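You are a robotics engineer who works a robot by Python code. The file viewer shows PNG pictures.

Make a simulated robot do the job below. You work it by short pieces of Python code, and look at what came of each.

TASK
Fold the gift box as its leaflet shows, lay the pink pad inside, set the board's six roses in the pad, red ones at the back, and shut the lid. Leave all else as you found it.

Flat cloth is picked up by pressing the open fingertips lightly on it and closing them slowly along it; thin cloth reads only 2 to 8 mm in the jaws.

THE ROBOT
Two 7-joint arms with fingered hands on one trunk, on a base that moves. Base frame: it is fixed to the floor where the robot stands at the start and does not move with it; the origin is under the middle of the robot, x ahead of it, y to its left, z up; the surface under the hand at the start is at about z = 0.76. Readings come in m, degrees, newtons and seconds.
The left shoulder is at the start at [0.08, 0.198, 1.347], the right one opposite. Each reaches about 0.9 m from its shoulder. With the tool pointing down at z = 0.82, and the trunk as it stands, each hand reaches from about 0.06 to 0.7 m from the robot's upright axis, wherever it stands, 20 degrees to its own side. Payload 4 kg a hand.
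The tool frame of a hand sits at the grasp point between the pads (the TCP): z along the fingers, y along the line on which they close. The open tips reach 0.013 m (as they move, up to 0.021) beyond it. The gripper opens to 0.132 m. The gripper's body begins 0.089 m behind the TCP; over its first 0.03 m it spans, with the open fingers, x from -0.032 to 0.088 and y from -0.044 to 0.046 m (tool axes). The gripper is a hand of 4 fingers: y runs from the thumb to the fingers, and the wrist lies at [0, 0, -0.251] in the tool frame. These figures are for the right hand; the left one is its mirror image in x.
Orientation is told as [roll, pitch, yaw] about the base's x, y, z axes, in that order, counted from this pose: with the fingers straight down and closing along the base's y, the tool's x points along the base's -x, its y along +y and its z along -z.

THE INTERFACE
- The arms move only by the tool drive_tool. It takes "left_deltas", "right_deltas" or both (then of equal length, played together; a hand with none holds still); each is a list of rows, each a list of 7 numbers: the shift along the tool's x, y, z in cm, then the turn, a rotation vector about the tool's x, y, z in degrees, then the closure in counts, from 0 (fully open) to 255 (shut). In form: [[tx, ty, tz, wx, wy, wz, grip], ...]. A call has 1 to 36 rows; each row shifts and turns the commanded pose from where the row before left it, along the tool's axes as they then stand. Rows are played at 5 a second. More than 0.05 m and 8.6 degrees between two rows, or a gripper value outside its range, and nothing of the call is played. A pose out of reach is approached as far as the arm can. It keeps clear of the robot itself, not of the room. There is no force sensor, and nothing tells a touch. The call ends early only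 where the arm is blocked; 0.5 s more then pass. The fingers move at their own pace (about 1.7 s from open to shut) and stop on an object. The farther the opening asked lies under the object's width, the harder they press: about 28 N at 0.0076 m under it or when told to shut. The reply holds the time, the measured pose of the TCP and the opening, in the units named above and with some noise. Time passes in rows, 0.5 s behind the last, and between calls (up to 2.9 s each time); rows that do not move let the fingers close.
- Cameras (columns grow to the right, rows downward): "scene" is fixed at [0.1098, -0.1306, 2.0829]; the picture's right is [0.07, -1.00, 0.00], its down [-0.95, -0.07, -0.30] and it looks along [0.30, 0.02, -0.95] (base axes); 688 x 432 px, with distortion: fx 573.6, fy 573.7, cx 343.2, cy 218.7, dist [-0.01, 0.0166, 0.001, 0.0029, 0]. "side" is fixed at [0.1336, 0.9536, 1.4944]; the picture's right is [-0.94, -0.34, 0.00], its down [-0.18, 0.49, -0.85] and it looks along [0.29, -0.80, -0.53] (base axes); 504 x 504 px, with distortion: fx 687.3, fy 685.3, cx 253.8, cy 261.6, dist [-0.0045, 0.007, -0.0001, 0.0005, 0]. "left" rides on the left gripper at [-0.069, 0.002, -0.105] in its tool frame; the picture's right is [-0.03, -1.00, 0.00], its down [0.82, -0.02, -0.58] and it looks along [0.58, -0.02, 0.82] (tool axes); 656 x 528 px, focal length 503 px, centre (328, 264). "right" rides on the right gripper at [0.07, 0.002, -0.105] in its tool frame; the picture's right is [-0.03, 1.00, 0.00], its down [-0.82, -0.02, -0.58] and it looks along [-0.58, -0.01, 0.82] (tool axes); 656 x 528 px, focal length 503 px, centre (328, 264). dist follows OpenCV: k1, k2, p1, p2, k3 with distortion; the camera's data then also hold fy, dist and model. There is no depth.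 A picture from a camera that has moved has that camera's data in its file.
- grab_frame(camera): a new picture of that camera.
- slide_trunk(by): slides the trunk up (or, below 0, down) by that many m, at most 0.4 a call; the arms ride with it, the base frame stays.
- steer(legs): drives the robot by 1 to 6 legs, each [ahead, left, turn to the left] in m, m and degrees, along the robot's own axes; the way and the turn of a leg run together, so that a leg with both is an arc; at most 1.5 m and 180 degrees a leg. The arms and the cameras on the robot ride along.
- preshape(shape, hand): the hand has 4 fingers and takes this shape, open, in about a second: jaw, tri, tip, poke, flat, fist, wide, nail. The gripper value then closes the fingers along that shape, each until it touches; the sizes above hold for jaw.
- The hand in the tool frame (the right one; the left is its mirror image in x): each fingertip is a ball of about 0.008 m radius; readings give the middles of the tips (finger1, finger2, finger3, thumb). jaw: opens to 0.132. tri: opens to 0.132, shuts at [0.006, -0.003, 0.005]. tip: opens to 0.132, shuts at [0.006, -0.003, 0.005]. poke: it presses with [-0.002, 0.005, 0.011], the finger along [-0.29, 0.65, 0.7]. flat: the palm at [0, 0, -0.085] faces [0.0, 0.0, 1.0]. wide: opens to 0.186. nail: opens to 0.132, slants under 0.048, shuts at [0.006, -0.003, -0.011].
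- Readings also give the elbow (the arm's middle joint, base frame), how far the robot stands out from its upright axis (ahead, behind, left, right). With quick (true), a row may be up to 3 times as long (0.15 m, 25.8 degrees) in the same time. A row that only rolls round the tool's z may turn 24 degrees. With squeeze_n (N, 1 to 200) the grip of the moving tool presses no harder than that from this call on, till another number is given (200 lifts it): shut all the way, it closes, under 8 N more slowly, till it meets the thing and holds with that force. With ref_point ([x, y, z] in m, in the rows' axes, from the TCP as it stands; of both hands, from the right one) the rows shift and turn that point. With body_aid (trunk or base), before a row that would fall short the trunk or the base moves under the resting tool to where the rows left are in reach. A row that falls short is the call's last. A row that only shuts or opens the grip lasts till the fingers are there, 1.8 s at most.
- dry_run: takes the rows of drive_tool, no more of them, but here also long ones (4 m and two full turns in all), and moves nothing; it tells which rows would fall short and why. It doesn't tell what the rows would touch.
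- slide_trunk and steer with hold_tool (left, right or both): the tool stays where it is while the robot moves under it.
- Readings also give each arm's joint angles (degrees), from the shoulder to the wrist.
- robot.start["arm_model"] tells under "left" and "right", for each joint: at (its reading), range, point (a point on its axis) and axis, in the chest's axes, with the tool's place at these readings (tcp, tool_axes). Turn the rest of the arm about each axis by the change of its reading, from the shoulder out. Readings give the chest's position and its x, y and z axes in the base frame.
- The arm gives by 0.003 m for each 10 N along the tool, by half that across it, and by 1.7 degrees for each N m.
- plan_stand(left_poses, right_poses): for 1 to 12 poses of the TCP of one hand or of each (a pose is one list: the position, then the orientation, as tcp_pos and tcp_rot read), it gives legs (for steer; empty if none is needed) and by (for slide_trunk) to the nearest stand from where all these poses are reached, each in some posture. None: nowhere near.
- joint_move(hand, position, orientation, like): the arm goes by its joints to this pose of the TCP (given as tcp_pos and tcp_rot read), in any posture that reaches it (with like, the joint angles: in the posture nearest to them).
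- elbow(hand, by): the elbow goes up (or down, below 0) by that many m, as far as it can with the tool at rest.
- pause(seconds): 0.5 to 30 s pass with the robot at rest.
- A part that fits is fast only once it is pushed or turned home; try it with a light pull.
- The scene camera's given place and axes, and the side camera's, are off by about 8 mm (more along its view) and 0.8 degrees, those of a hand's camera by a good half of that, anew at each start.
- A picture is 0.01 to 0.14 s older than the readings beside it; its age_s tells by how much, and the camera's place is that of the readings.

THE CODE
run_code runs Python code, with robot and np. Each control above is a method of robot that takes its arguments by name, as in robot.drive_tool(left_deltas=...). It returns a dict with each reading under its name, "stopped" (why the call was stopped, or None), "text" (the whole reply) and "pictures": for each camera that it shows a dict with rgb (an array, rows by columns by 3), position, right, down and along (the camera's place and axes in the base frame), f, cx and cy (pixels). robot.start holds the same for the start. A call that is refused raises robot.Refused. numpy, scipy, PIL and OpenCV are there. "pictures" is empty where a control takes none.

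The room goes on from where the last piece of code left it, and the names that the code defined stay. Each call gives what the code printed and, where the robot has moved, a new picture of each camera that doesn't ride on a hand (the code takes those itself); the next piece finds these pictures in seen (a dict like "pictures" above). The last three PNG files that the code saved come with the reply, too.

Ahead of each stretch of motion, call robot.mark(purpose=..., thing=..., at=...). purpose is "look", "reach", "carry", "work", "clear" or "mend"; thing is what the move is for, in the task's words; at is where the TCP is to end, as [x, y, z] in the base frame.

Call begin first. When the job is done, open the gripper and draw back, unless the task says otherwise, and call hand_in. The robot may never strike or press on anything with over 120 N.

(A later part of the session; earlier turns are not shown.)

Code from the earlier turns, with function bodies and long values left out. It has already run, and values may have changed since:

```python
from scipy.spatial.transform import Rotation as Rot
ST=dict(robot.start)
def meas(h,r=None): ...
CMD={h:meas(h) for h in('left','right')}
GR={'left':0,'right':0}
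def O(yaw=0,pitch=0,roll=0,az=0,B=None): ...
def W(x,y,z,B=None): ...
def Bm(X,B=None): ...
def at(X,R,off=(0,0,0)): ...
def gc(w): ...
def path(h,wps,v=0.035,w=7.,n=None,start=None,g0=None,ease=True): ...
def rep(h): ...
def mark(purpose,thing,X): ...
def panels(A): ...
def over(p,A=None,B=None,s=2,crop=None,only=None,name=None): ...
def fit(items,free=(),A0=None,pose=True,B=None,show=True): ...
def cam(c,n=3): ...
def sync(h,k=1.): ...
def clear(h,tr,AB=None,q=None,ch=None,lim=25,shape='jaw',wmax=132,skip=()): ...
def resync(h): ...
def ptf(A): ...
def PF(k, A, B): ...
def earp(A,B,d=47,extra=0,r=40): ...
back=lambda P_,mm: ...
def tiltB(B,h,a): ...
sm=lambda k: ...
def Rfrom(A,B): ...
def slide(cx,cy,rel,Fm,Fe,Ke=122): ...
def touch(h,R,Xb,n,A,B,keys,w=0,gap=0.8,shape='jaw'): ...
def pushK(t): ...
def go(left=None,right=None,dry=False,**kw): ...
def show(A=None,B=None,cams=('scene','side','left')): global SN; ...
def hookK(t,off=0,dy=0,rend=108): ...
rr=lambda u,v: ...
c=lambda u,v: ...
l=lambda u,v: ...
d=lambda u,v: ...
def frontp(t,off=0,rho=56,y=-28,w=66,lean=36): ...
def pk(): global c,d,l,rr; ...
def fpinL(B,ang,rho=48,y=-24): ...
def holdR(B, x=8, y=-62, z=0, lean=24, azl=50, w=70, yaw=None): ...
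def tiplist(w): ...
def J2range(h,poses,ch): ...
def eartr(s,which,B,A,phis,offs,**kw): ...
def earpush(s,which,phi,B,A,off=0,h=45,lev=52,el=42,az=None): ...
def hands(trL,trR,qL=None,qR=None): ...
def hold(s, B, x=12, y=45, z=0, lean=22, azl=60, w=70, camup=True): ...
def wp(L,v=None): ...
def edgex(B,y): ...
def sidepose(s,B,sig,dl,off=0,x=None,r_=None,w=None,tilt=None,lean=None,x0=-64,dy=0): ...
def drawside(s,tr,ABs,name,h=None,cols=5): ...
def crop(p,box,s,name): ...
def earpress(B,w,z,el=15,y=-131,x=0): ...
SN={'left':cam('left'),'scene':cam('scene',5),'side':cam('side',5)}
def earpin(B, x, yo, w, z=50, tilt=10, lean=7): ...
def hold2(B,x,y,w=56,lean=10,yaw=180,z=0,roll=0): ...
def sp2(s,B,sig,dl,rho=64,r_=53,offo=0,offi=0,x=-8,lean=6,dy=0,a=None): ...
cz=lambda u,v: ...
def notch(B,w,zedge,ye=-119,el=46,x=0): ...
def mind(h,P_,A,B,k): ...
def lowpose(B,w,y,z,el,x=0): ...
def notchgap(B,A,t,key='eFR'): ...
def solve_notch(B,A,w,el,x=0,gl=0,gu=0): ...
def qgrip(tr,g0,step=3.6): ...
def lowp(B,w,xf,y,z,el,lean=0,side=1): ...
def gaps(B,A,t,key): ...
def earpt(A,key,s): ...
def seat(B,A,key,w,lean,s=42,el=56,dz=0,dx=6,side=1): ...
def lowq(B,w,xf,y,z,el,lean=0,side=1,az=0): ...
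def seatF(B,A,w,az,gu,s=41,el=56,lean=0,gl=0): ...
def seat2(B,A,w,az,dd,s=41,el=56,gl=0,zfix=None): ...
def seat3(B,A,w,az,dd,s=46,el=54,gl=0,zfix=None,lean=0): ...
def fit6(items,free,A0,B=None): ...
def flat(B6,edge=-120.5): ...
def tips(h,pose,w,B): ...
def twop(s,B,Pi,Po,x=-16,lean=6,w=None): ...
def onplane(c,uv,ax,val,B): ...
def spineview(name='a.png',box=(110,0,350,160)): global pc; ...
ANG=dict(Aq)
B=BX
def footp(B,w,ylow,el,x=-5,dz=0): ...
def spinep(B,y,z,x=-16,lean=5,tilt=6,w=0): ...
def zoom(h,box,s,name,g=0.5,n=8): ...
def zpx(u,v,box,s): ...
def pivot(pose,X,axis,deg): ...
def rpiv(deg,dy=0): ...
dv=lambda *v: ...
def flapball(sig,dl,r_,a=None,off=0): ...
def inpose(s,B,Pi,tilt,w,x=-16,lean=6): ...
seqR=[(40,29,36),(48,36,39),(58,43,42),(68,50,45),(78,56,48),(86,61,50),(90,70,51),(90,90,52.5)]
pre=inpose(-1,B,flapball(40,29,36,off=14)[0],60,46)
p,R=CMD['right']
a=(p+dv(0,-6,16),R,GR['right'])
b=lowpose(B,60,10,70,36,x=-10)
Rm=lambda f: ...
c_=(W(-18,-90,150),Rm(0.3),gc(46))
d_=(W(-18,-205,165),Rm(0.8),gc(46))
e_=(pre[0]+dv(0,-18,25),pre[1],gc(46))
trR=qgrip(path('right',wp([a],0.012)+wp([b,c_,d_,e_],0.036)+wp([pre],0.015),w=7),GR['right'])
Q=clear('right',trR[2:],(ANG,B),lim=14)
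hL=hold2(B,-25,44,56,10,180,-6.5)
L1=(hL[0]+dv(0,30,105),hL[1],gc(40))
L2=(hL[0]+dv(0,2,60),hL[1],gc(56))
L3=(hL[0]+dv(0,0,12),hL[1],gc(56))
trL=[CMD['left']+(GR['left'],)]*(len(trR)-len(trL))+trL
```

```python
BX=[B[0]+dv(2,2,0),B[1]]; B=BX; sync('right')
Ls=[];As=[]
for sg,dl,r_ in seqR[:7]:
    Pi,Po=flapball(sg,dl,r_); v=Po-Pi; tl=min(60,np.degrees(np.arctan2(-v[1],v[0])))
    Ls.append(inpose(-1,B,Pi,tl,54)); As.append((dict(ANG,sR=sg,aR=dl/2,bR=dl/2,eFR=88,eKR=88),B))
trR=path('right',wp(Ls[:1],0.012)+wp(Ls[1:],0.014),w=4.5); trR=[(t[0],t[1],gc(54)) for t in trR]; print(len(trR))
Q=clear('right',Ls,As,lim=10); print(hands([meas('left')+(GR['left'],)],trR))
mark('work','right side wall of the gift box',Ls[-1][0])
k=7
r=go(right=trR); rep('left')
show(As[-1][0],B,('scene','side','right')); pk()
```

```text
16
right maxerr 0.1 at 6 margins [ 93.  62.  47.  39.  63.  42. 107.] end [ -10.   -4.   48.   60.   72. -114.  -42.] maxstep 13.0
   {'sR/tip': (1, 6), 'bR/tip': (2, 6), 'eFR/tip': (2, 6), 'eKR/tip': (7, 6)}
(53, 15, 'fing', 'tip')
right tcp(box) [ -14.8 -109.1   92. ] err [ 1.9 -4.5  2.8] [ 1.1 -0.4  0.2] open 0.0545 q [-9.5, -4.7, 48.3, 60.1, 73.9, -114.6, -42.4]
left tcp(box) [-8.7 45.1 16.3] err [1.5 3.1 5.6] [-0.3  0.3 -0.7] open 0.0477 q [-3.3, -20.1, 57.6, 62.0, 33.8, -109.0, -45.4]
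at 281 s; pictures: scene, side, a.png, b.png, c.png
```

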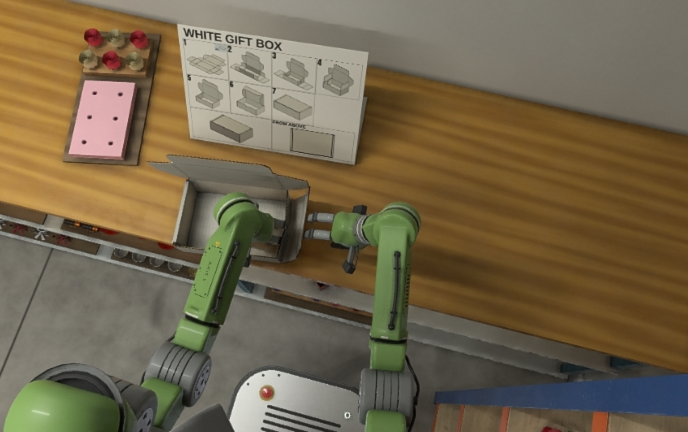

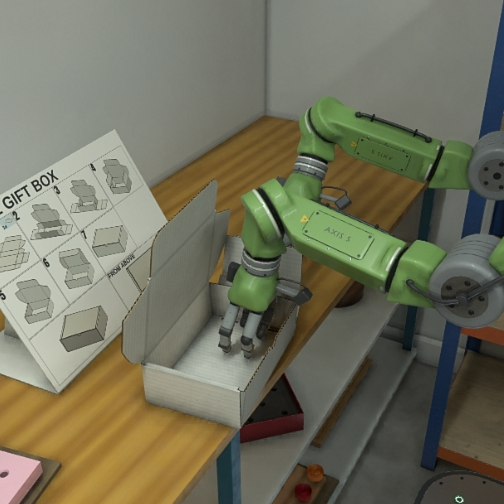

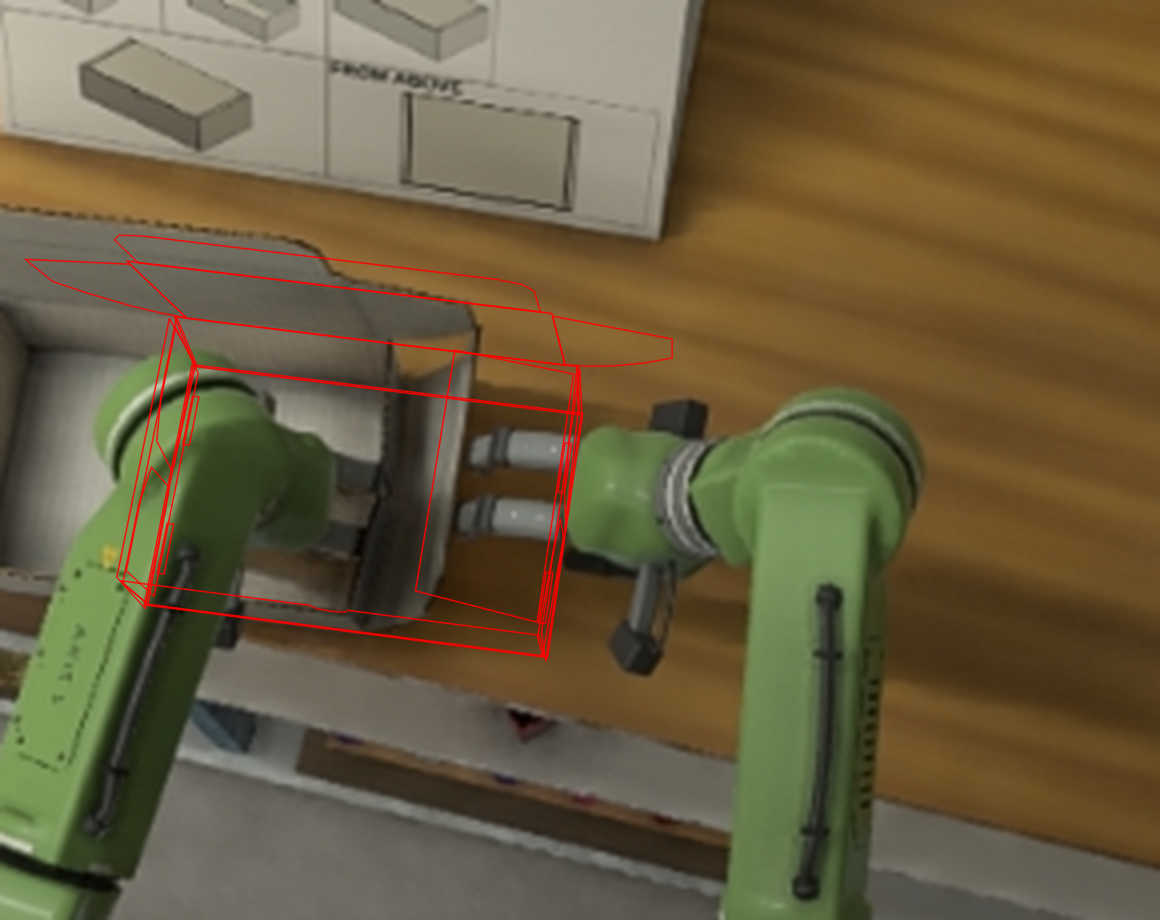

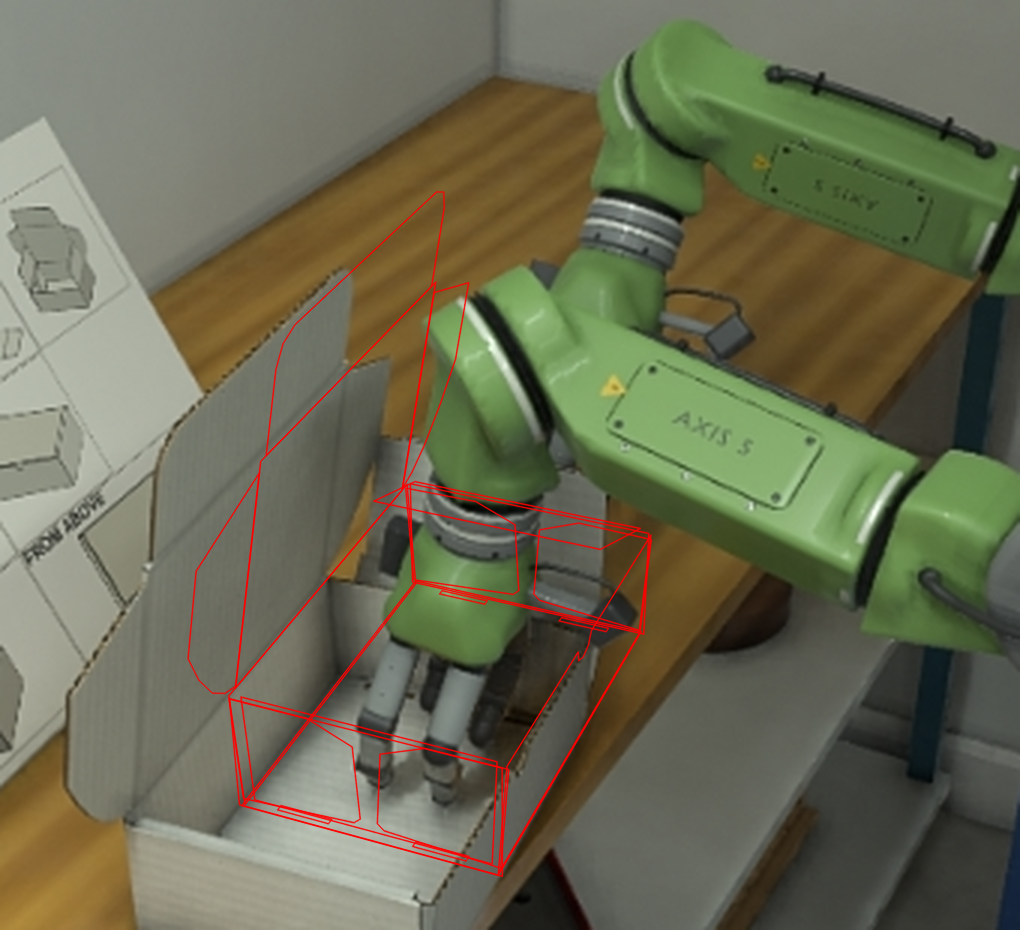

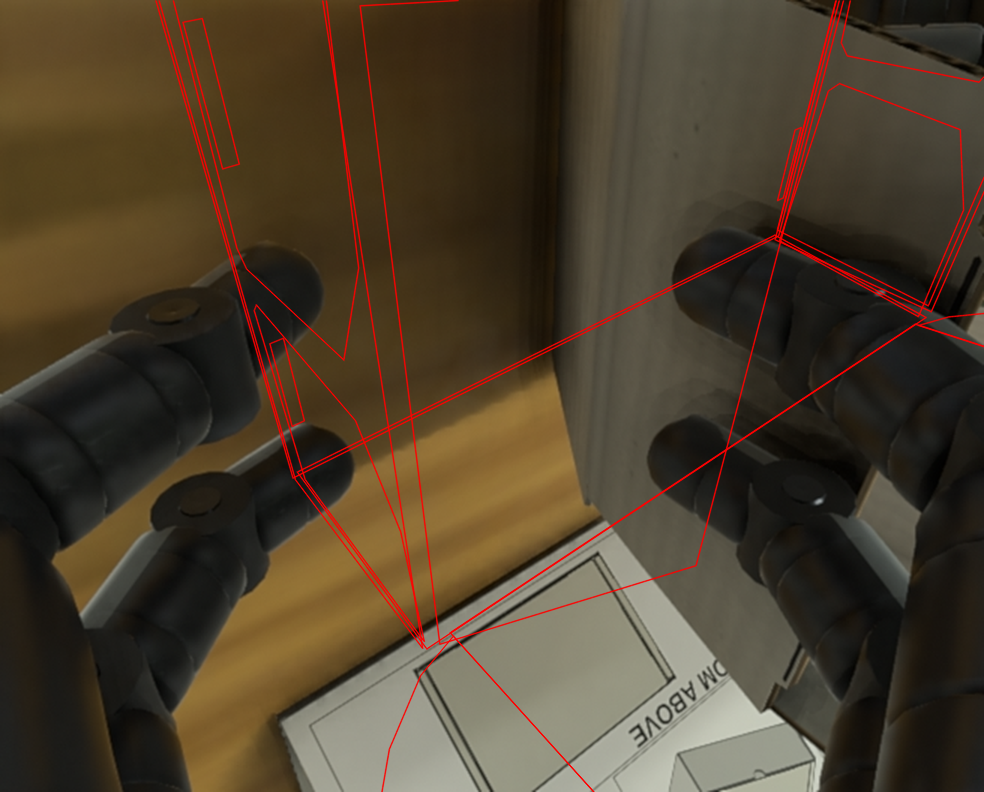

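```python
Bs=[B[0]+dv(0,108,0),B[1]]
A=dict(ANG,sR=60,aR=20,bR=15)
show(A,Bs,('scene','side','left')); pk(); print(ST['left_fingertips'],ST['chest position'])
```

```text
[[-0.0179, 0.0222, 0.0037], [0.017, 0.0342, 0.0051], [0.0175, -0.0345, 0.0044], [-0.0177, -0.0291, 0.003]] [-0.0578, 0.0083, 1.2828]
at 281 s; pictures: a.png, b.png, c.png
```

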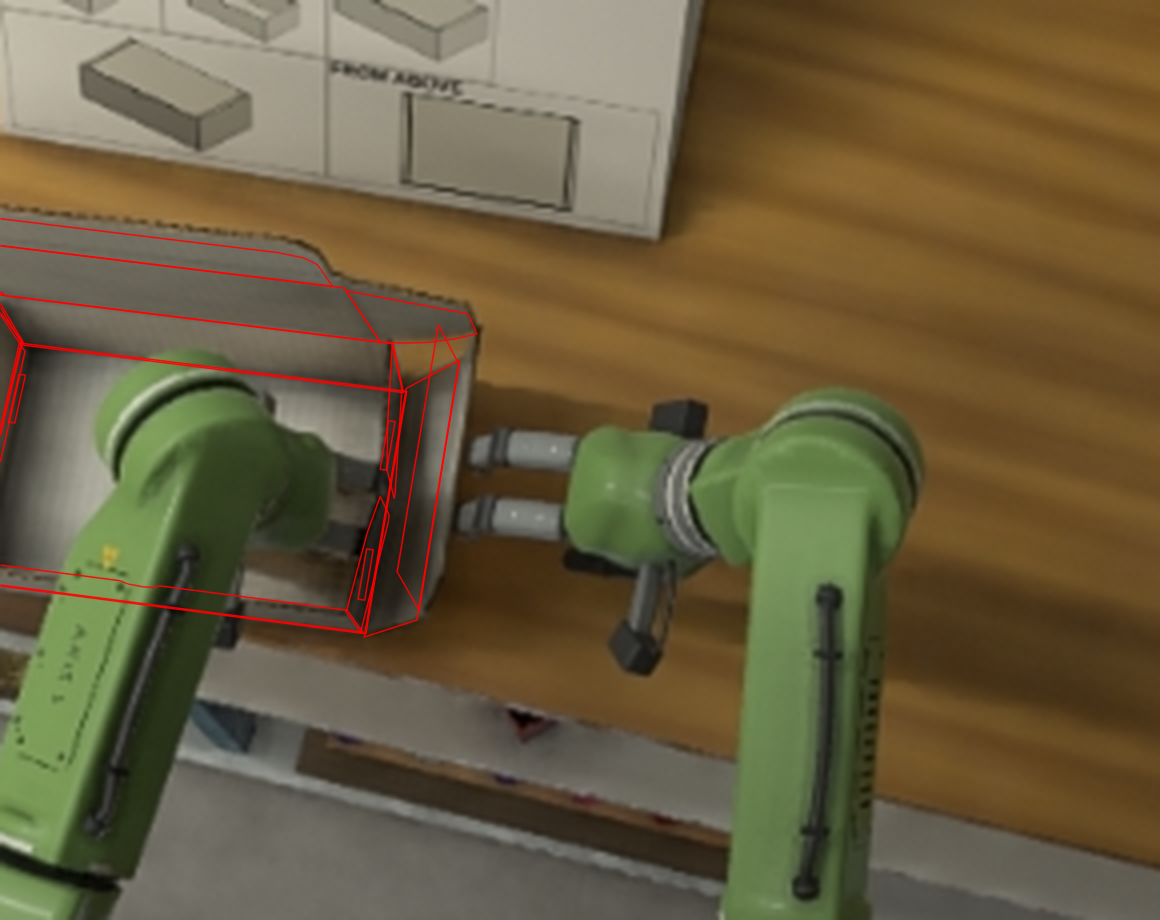

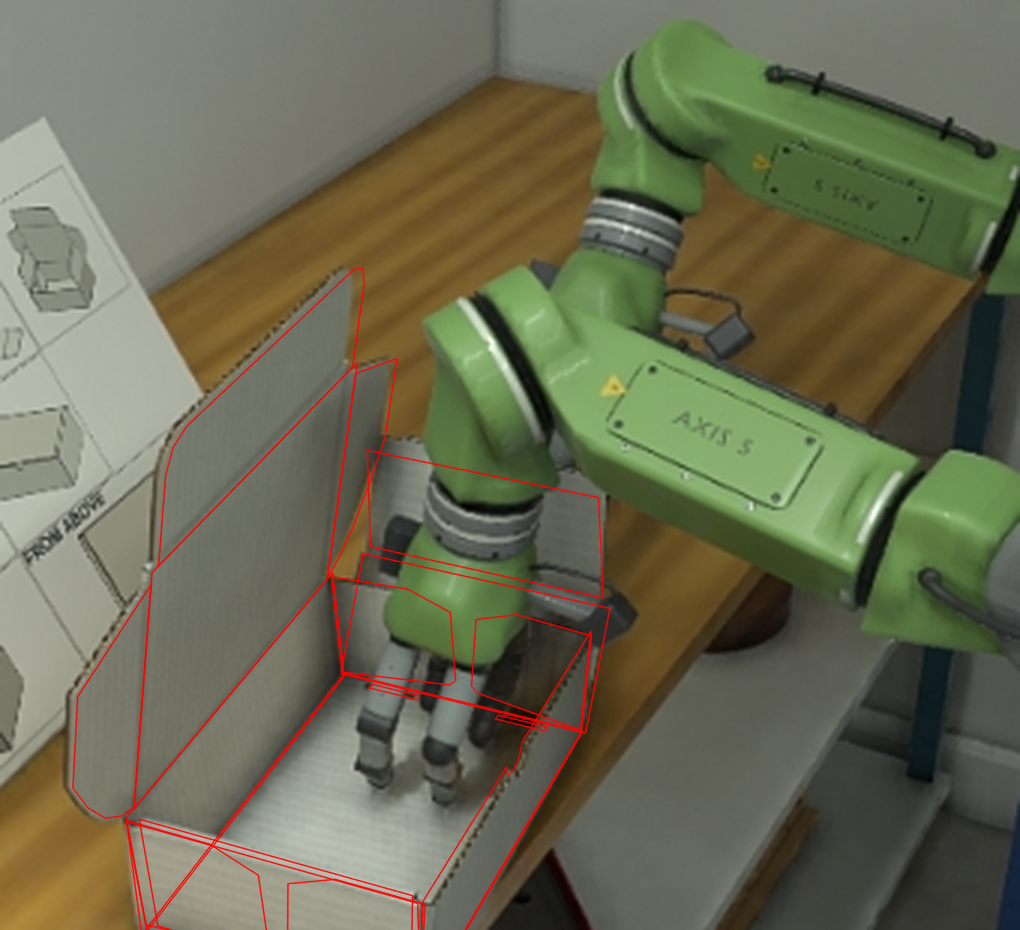

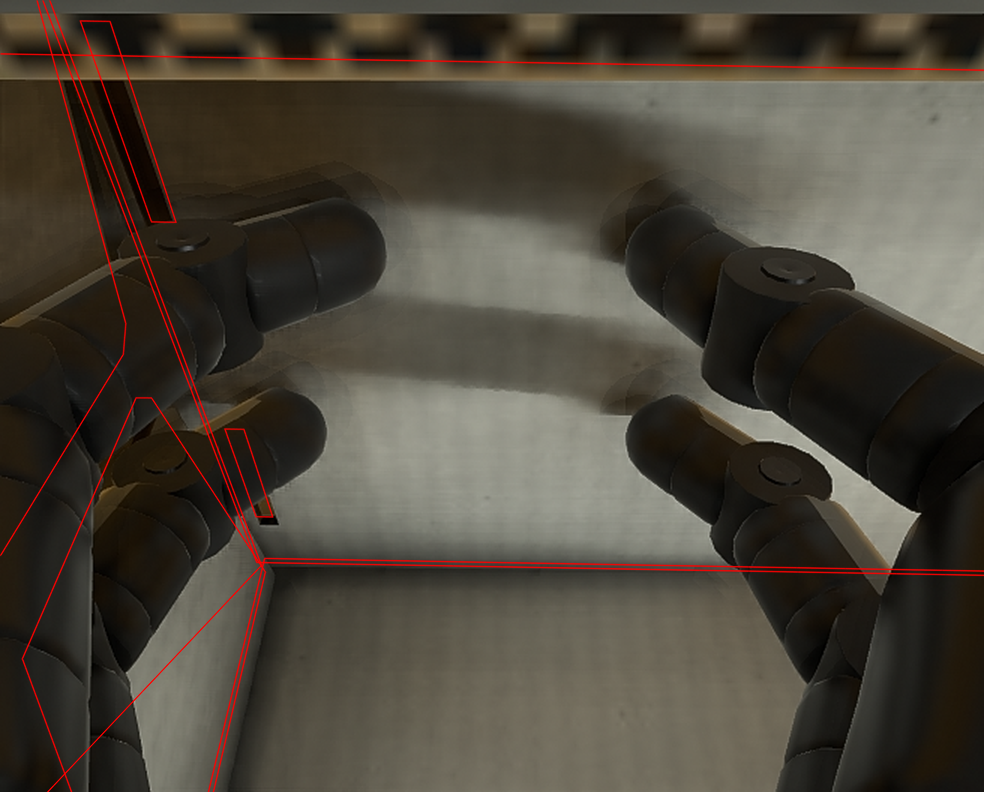

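```python
zoom('right',(440,400,580,528),7,'a.png',0.8); crop(cam('scene',5),(270,160,330,230),12,'b.png'); crop(cam('side',5),(195,190,265,300),8,'c.png')
```

```text
at 281 s; pictures: a.png, b.png, c.png
```

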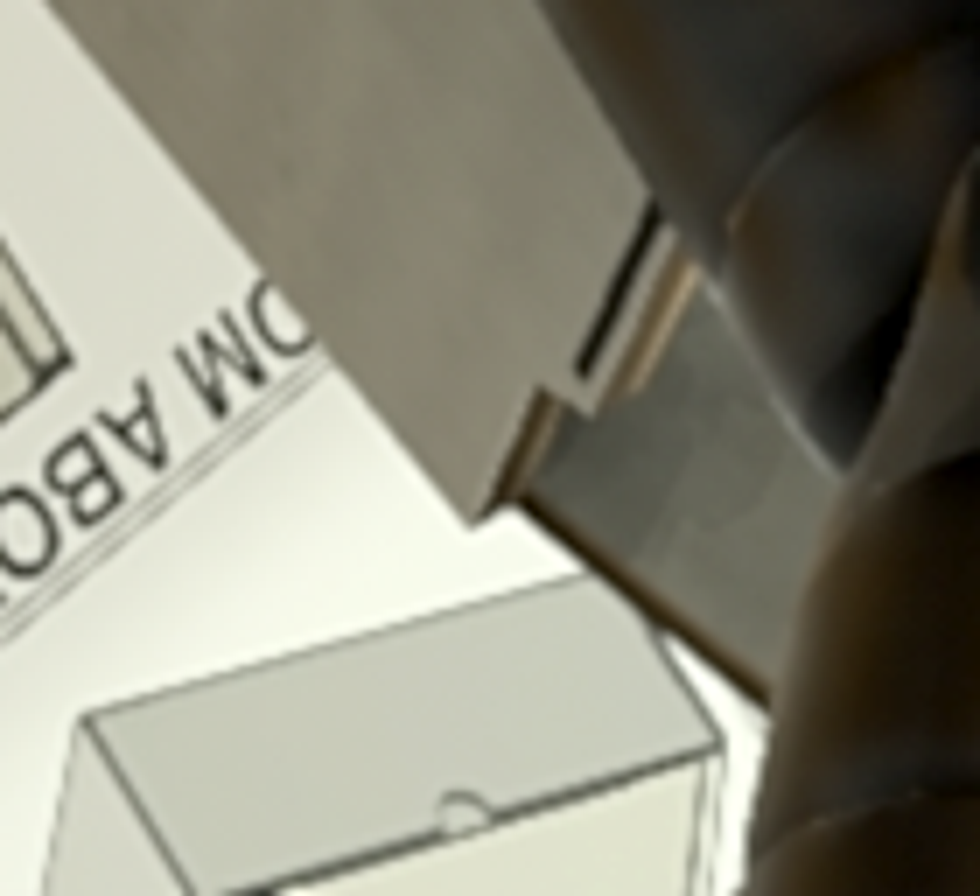

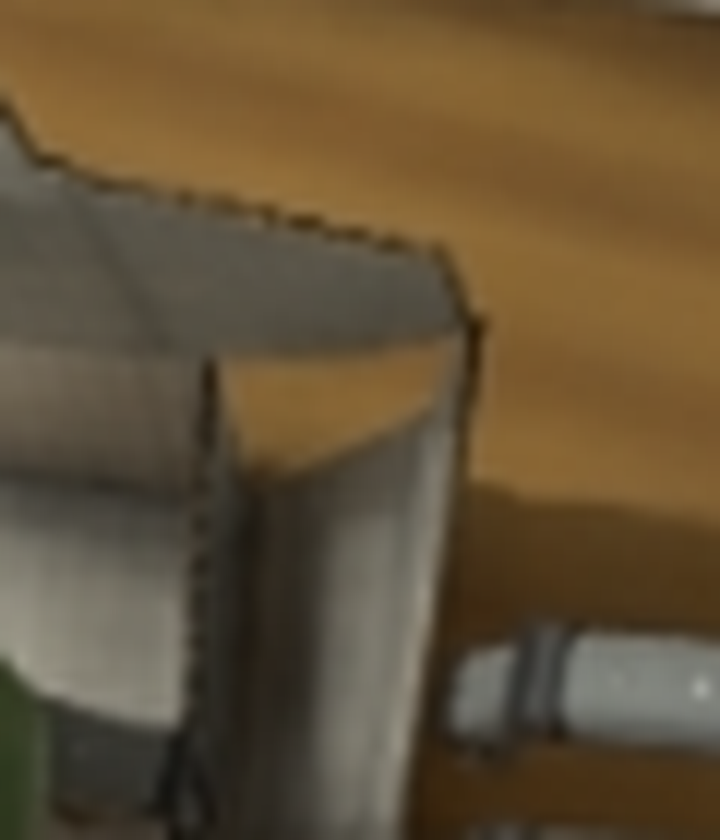

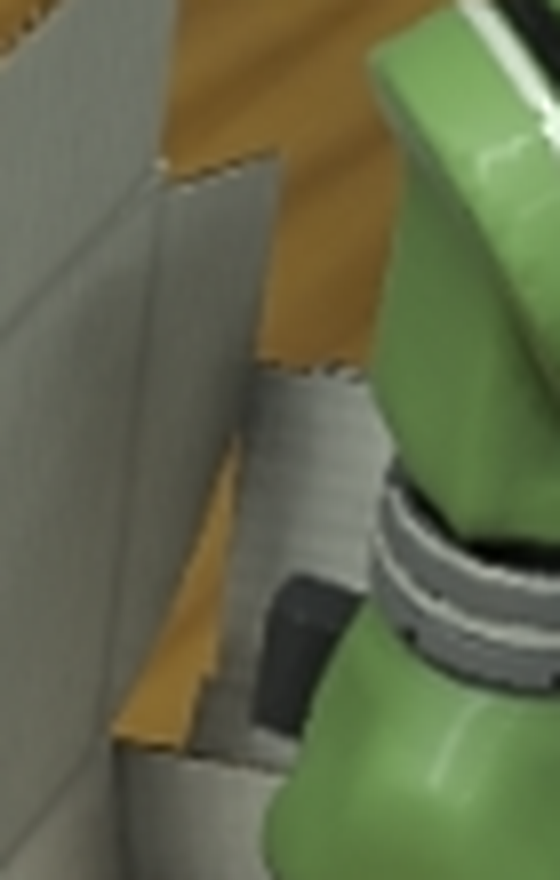

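```python
items=[(*l(275,570),'floor',1),(*l(740,572),'floor',(1,2)),(*l(268,523),'slotR1',2),(*l(10,47),'F',(7,8)),(*l(970,47),'F',(7,8)),
(*d(148,567),'lid',2),(*d(345,360),'lid',3),(*d(426,902),'F',2),(*d(333,577),'K',3),(*c(333,277),'lid',3),(*c(390,342),'K',3),(*c(366,632),'floor',0),(*c(478,328),'bR',2),(*c(30,347),'floor',(1,2))]
Bq,Aq=fit(items[:2]+items[3:],('F','K','lid','sR','bR'),A,B=Bs)
BX=Bq; B=BX; ANG=dict(Aq); rep('left'); rep('right')
print(panels(ANG)['bR'].round(1),panels(ANG)['dR'].round(1))
```

```text
pose [0.48   0.1684 0.7624] -1.3 in B0 [-33.7 484.5   0. ] {'F': np.float64(84.4), 'K': np.float64(90.3), 'lid': np.float64(6.7), 'sR': np.float64(47.9), 'bR': np.float64(18.1)} res [0.8 0.5 0.3 0.2 2.4 0.6 1.3 0.5 1.2 1.4 1.2 0.  0.5]
left tcp(box) [-10.9 -65.5  16.3] err [1.5 3.  5.6] [-0.3  0.3 -0.7] open 0.0477 q [-3.3, -20.1, 57.6, 62.0, 33.8, -109.0, -45.4]
right tcp(box) [ -19.7 -219.5   92. ] err [ 1.8 -4.5  2.8] [ 1.1 -0.4  0.2] open 0.0545 q [-9.5, -4.7, 48.3, 60.1, 73.9, -114.6, -42.4]
[[ -73.5 -171.6   59.7]
 [  73.5 -171.6   59.7]
 [  70.5 -176.6  130.5]
 [ -70.5 -176.6  130.5]] [[  74.7 -111.    74.6]
 [  74.1 -124.    79.1]
 [  72.7 -140.    91. ]
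 [  70.1 -158.   112.8]
 [  67.  -173.   137.6]
 [  60.4 -173.   192.2]
 [  57.8 -111.   214.1]]
at 281 s; pictures: none, as the robot has not moved
```

```python
p,R=CMD['right']; trR=path('right',wp([(p+dv(0,-30,-10),R,GR['right'])],0.01))
p,R=CMD['left']
h1=hold2(B,4,40,56,10,180,-6.5)
def holdp(B,x,y,w,lean,z):  # x of the front row
    R=O(yaw=180,pitch=-lean,B=B); fr=18 if (B[1].T@R)[0,0]<0 else -18
    return at(W(x,y,9.2+z,B),R,(fr,0,5))+(gc(w),)
h1=holdp(B,6,40,56,10,-5); h2=holdp(B,6,40,56,0,-5.5)
a=(p+dv(0,10,16),R,GR['left']); b=(h1[0]+dv(-3,-12,18),h1[1],GR['left'])
trL=[CMD['left']+(GR['left'],)]*2+path('left',wp([a],0.01)+wp([b],0.028)+wp([h1],0.007))
trL+=path('left',wp([h2]),w=2.5,start=h1[:2]); print(len(trL))
QL=clear('left',trL[3:],(ANG,B),lim=14)
mark('mend','gift box floor',h2[0])
r=go(left=trL,right=trR)
A=dict(ANG,K=86.5,lid=5,sR=45)
show(A,B,('scene','side','right')); pk()
```

```text
18
left maxerr 0.1 at 14 margins [ 95.  46.  36.  43. 125.  48. 112.] end [  11.   -1.   51.   45.   39. -116.  -55.] maxstep 5.0
   {'tuck/wrist': (-28, 14), 'lid/wrist': (-9, 14), 'eFR/fing': (-8, 0), 'lid/body': (-7, 14), 'floor/tip': (-4, 14), 'table/tip': (-3, 12), 'tuck/body': (7, 14), 'eKR/fing': (9, 0), 'bL/fing': (10, 8), 'eKL/fing': (12, 14), 'eFL/fing': (13, 9)}
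left tcp(box) [25.3 39.3 15.4] err [ 1.3 -0.7  6.7] [ 0.  -0.3  0.1] open 0.0556 q [11.5, -2.8, 53.2, 45.3, 39.4, -117.3, -54.1]
right tcp(box) [ -19.8 -244.    78.4] err [ 1.7  1.  -0.8] [-0.1 -0.2 -0.1] open 0.0533 q [-6.7, -4.8, 47.4, 59.7, 73.5, -115.2, -45.0]
at 285 s; pictures: scene, side, a.png, b.png, c.png
```

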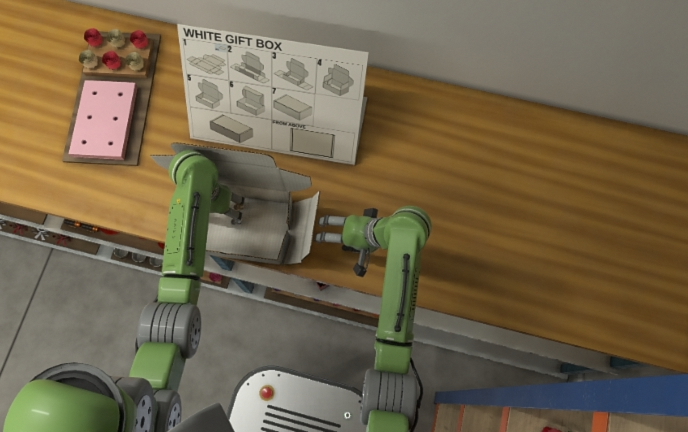

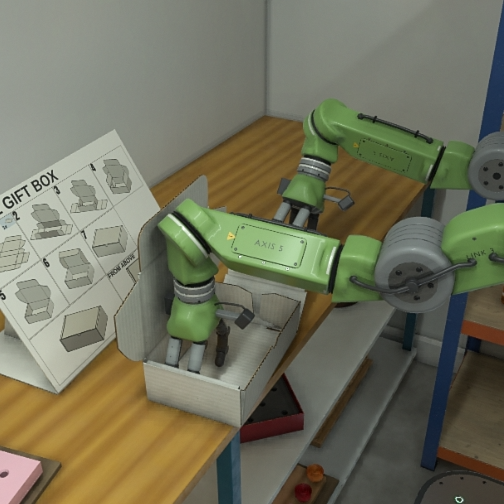

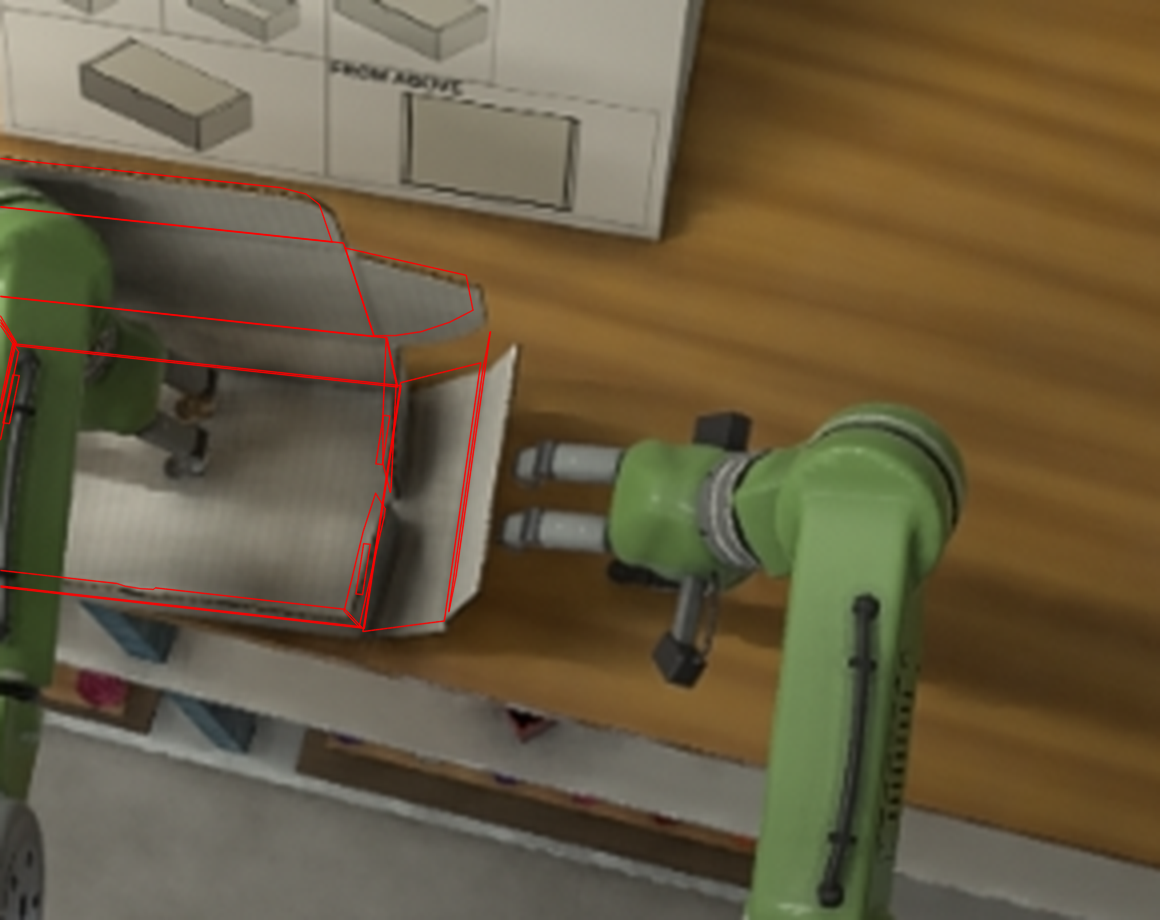

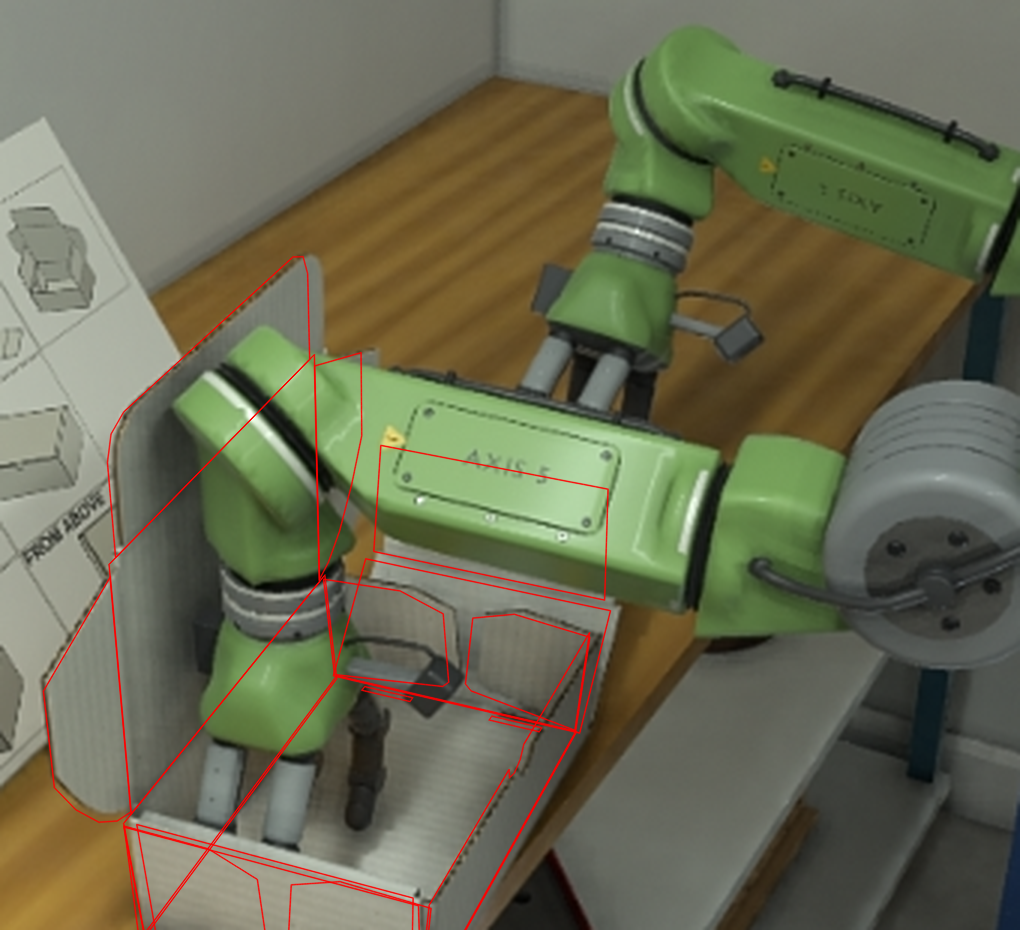

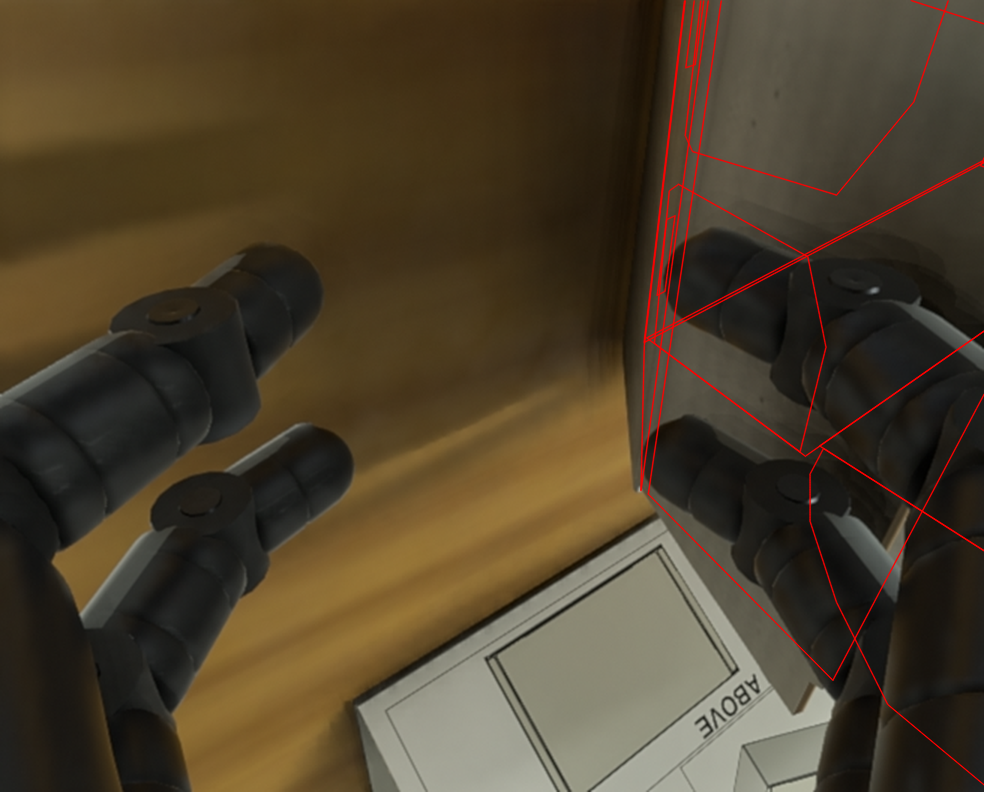

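```python
SN['left']=cam('left',5); pk()
items=[(*rr(624,345),'sR',1),(*rr(637,492),'sR',2),(*rr(795,713),'bR',2),(*rr(667,20),'sR',(0,1)),
(*d(120,552),'lid',2),(*d(424,900),'F',2),(*c(347,246),'lid',3),(*c(399,347),'K',3),(*c(367,635),'floor',0),(*c(516,346),'bR',2),(*c(443,631),'sR',3),(*c(480,592),'bR',3),(*d(128,822),'sL',2)]
Bq,Aq=fit(items,('F','K','lid','sR','bR'),A)
over(SN['left'],Aq,Bq,s=1.5,name='a.png'); crop(cam('side',5),(130,345,270,440),7,'b.png'); over(SN['scene'],Aq,Bq,s=5,crop=(140,130,340,280),name='c.png');
```

```text
pose [0.4786 0.1615 0.7624] -2.9 in B0 [-34.  477.4   0. ] {'F': np.float64(85.7), 'K': np.float64(87.1), 'lid': np.float64(4.5), 'sR': np.float64(48.8), 'bR': np.float64(3.9)} res [2.2 0.1 0.1 0.5 1.1 1.4 3.6 0.5 1.  0.9 0.4 0.4 2.6]
at 285 s; pictures: a.png, b.png, c.png
```

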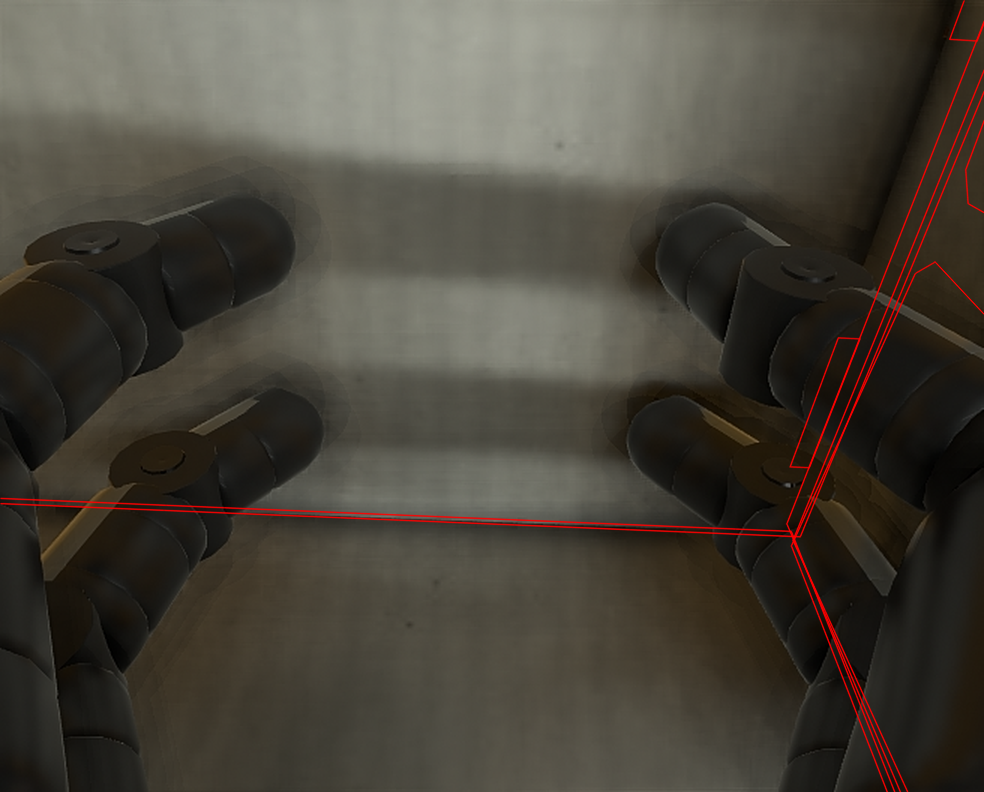

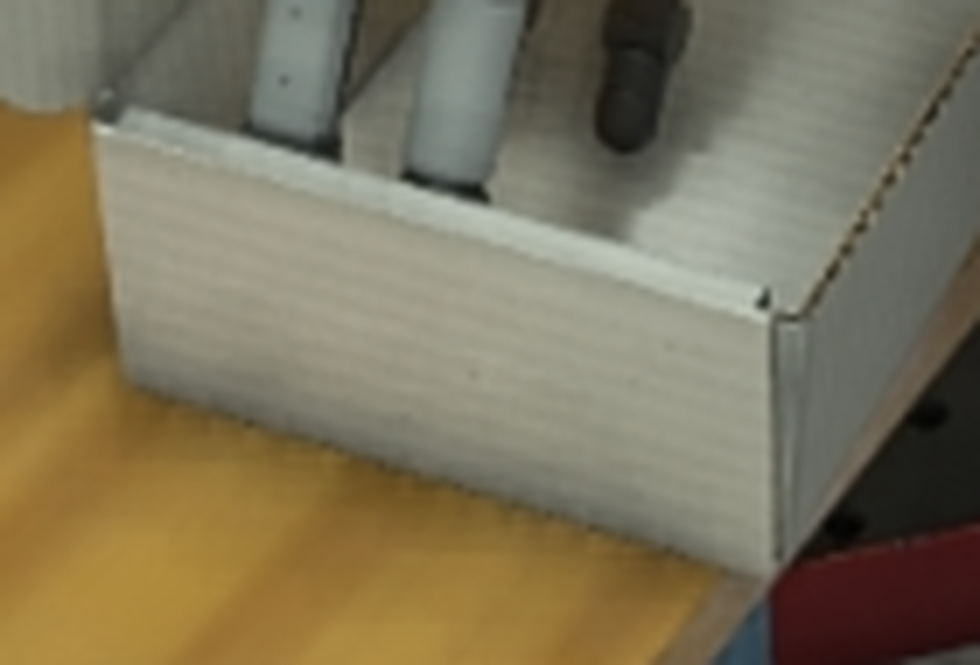

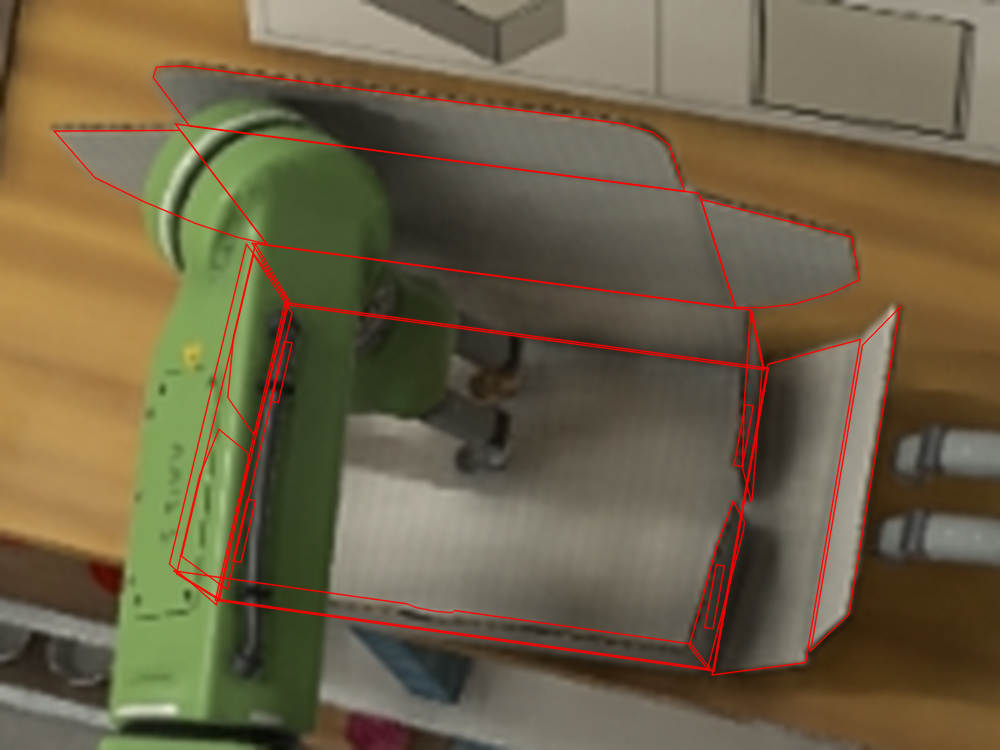

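```python
BX=Bq; B=BX; ANG=dict(Aq); sync('right')
seq=[(49,25,38),(58,40,42),(68,50,45),(78,56,48),(86,61,50),(90,70,51)]
Ls=[];As=[]
for sg,dl,r_ in seq:
    Pi,Po=flapball(sg,dl,r_); v=Po-Pi; tl=min(52,np.degrees(np.arctan2(-v[1],v[0])))
    Ls.append(inpose(-1,B,Pi,tl if sg>50 else 42,54)); As.append((dict(ANG,sR=sg,aR=dl/2,bR=dl/2,eFR=88,eKR=88),B))
print(tips('right',meas('right'),54,B),tips('right',Ls[0],54,B))
trR=path('right',wp(Ls[:1],0.012)+wp(Ls[1:],0.014),w=4.5); trR=[(t[0],t[1],gc(54)) for t in trR]; print(len(trR))
Q=clear('right',Ls,As,lim=10); print(hands([meas('left')+(GR['left'],)],trR))
ys=[Bm(t[0])[1] for t in trR]; print(np.round(ys))
```

```text
[[-30.0, -205.0, 93.0], [6.0, -207.0, 96.0], [-29.0, -262.0, 52.0], [7.0, -264.0, 56.0]] [[-34.0, -191.0, 94.0], [2.0, -193.0, 97.0], [-34.0, -243.0, 48.0], [2.0, -245.0, 50.0]]
14
right maxerr 0.0 at 1 margins [ 83.  61.  49.  55.  78.  52. 121.] end [ -24.   -0.   46.   57.   64. -103.  -36.] maxstep 11.0
   {'sR/tip': (1, 5), 'bR/tip': (2, 5), 'eFR/tip': (2, 5), 'eKR/tip': (7, 5)}
(59, 13, 'fing', 'tip')
[-233. -224. -213. -200. -188. -175. -162. -149. -136. -122. -113. -108.
 -105. -105.]
at 285 s; pictures: none, as the robot has not moved
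```

```python
mark('work','right side wall of the gift box',Ls[-1][0])
r=go(right=trR[:7])
e=(meas('right')[0]-CMD['right'][0])@B[1]*1000
over(cam('scene'),As[2][0],B,s=5,crop=(140,130,340,280),name='d.png')
if np.linalg.norm(e[1:])<3.5:
    r=go(right=trR[7:]); rep('left')
    show(As[-1][0],B,('scene','side','right')); pk()
```

```text
right tcp(box) [ -16.6 -162.9   94.9] err [ 0.1 -0.5  0.6] [-0.1 -0.1  0.1] open 0.0534 q [-9.8, -4.8, 43.8, 58.7, 83.7, -104.0, -49.4]
right tcp(box) [ -16.1 -105.6   89.2] err [ 0.6 -1.   0. ] [0.2 0.3 0. ] open 0.0535 q [-23.8, -1.0, 46.6, 57.4, 63.7, -103.0, -36.1]
left tcp(box) [24.3 47.1 15.6] err [ 0.4 -0.6  6.9] [-0.1 -0.2  0.1] open 0.0565 q [11.5, -2.7, 53.2, 45.2, 39.4, -117.3, -54.1]
at 289 s; pictures: scene, side, a.png, b.png, c.png
```

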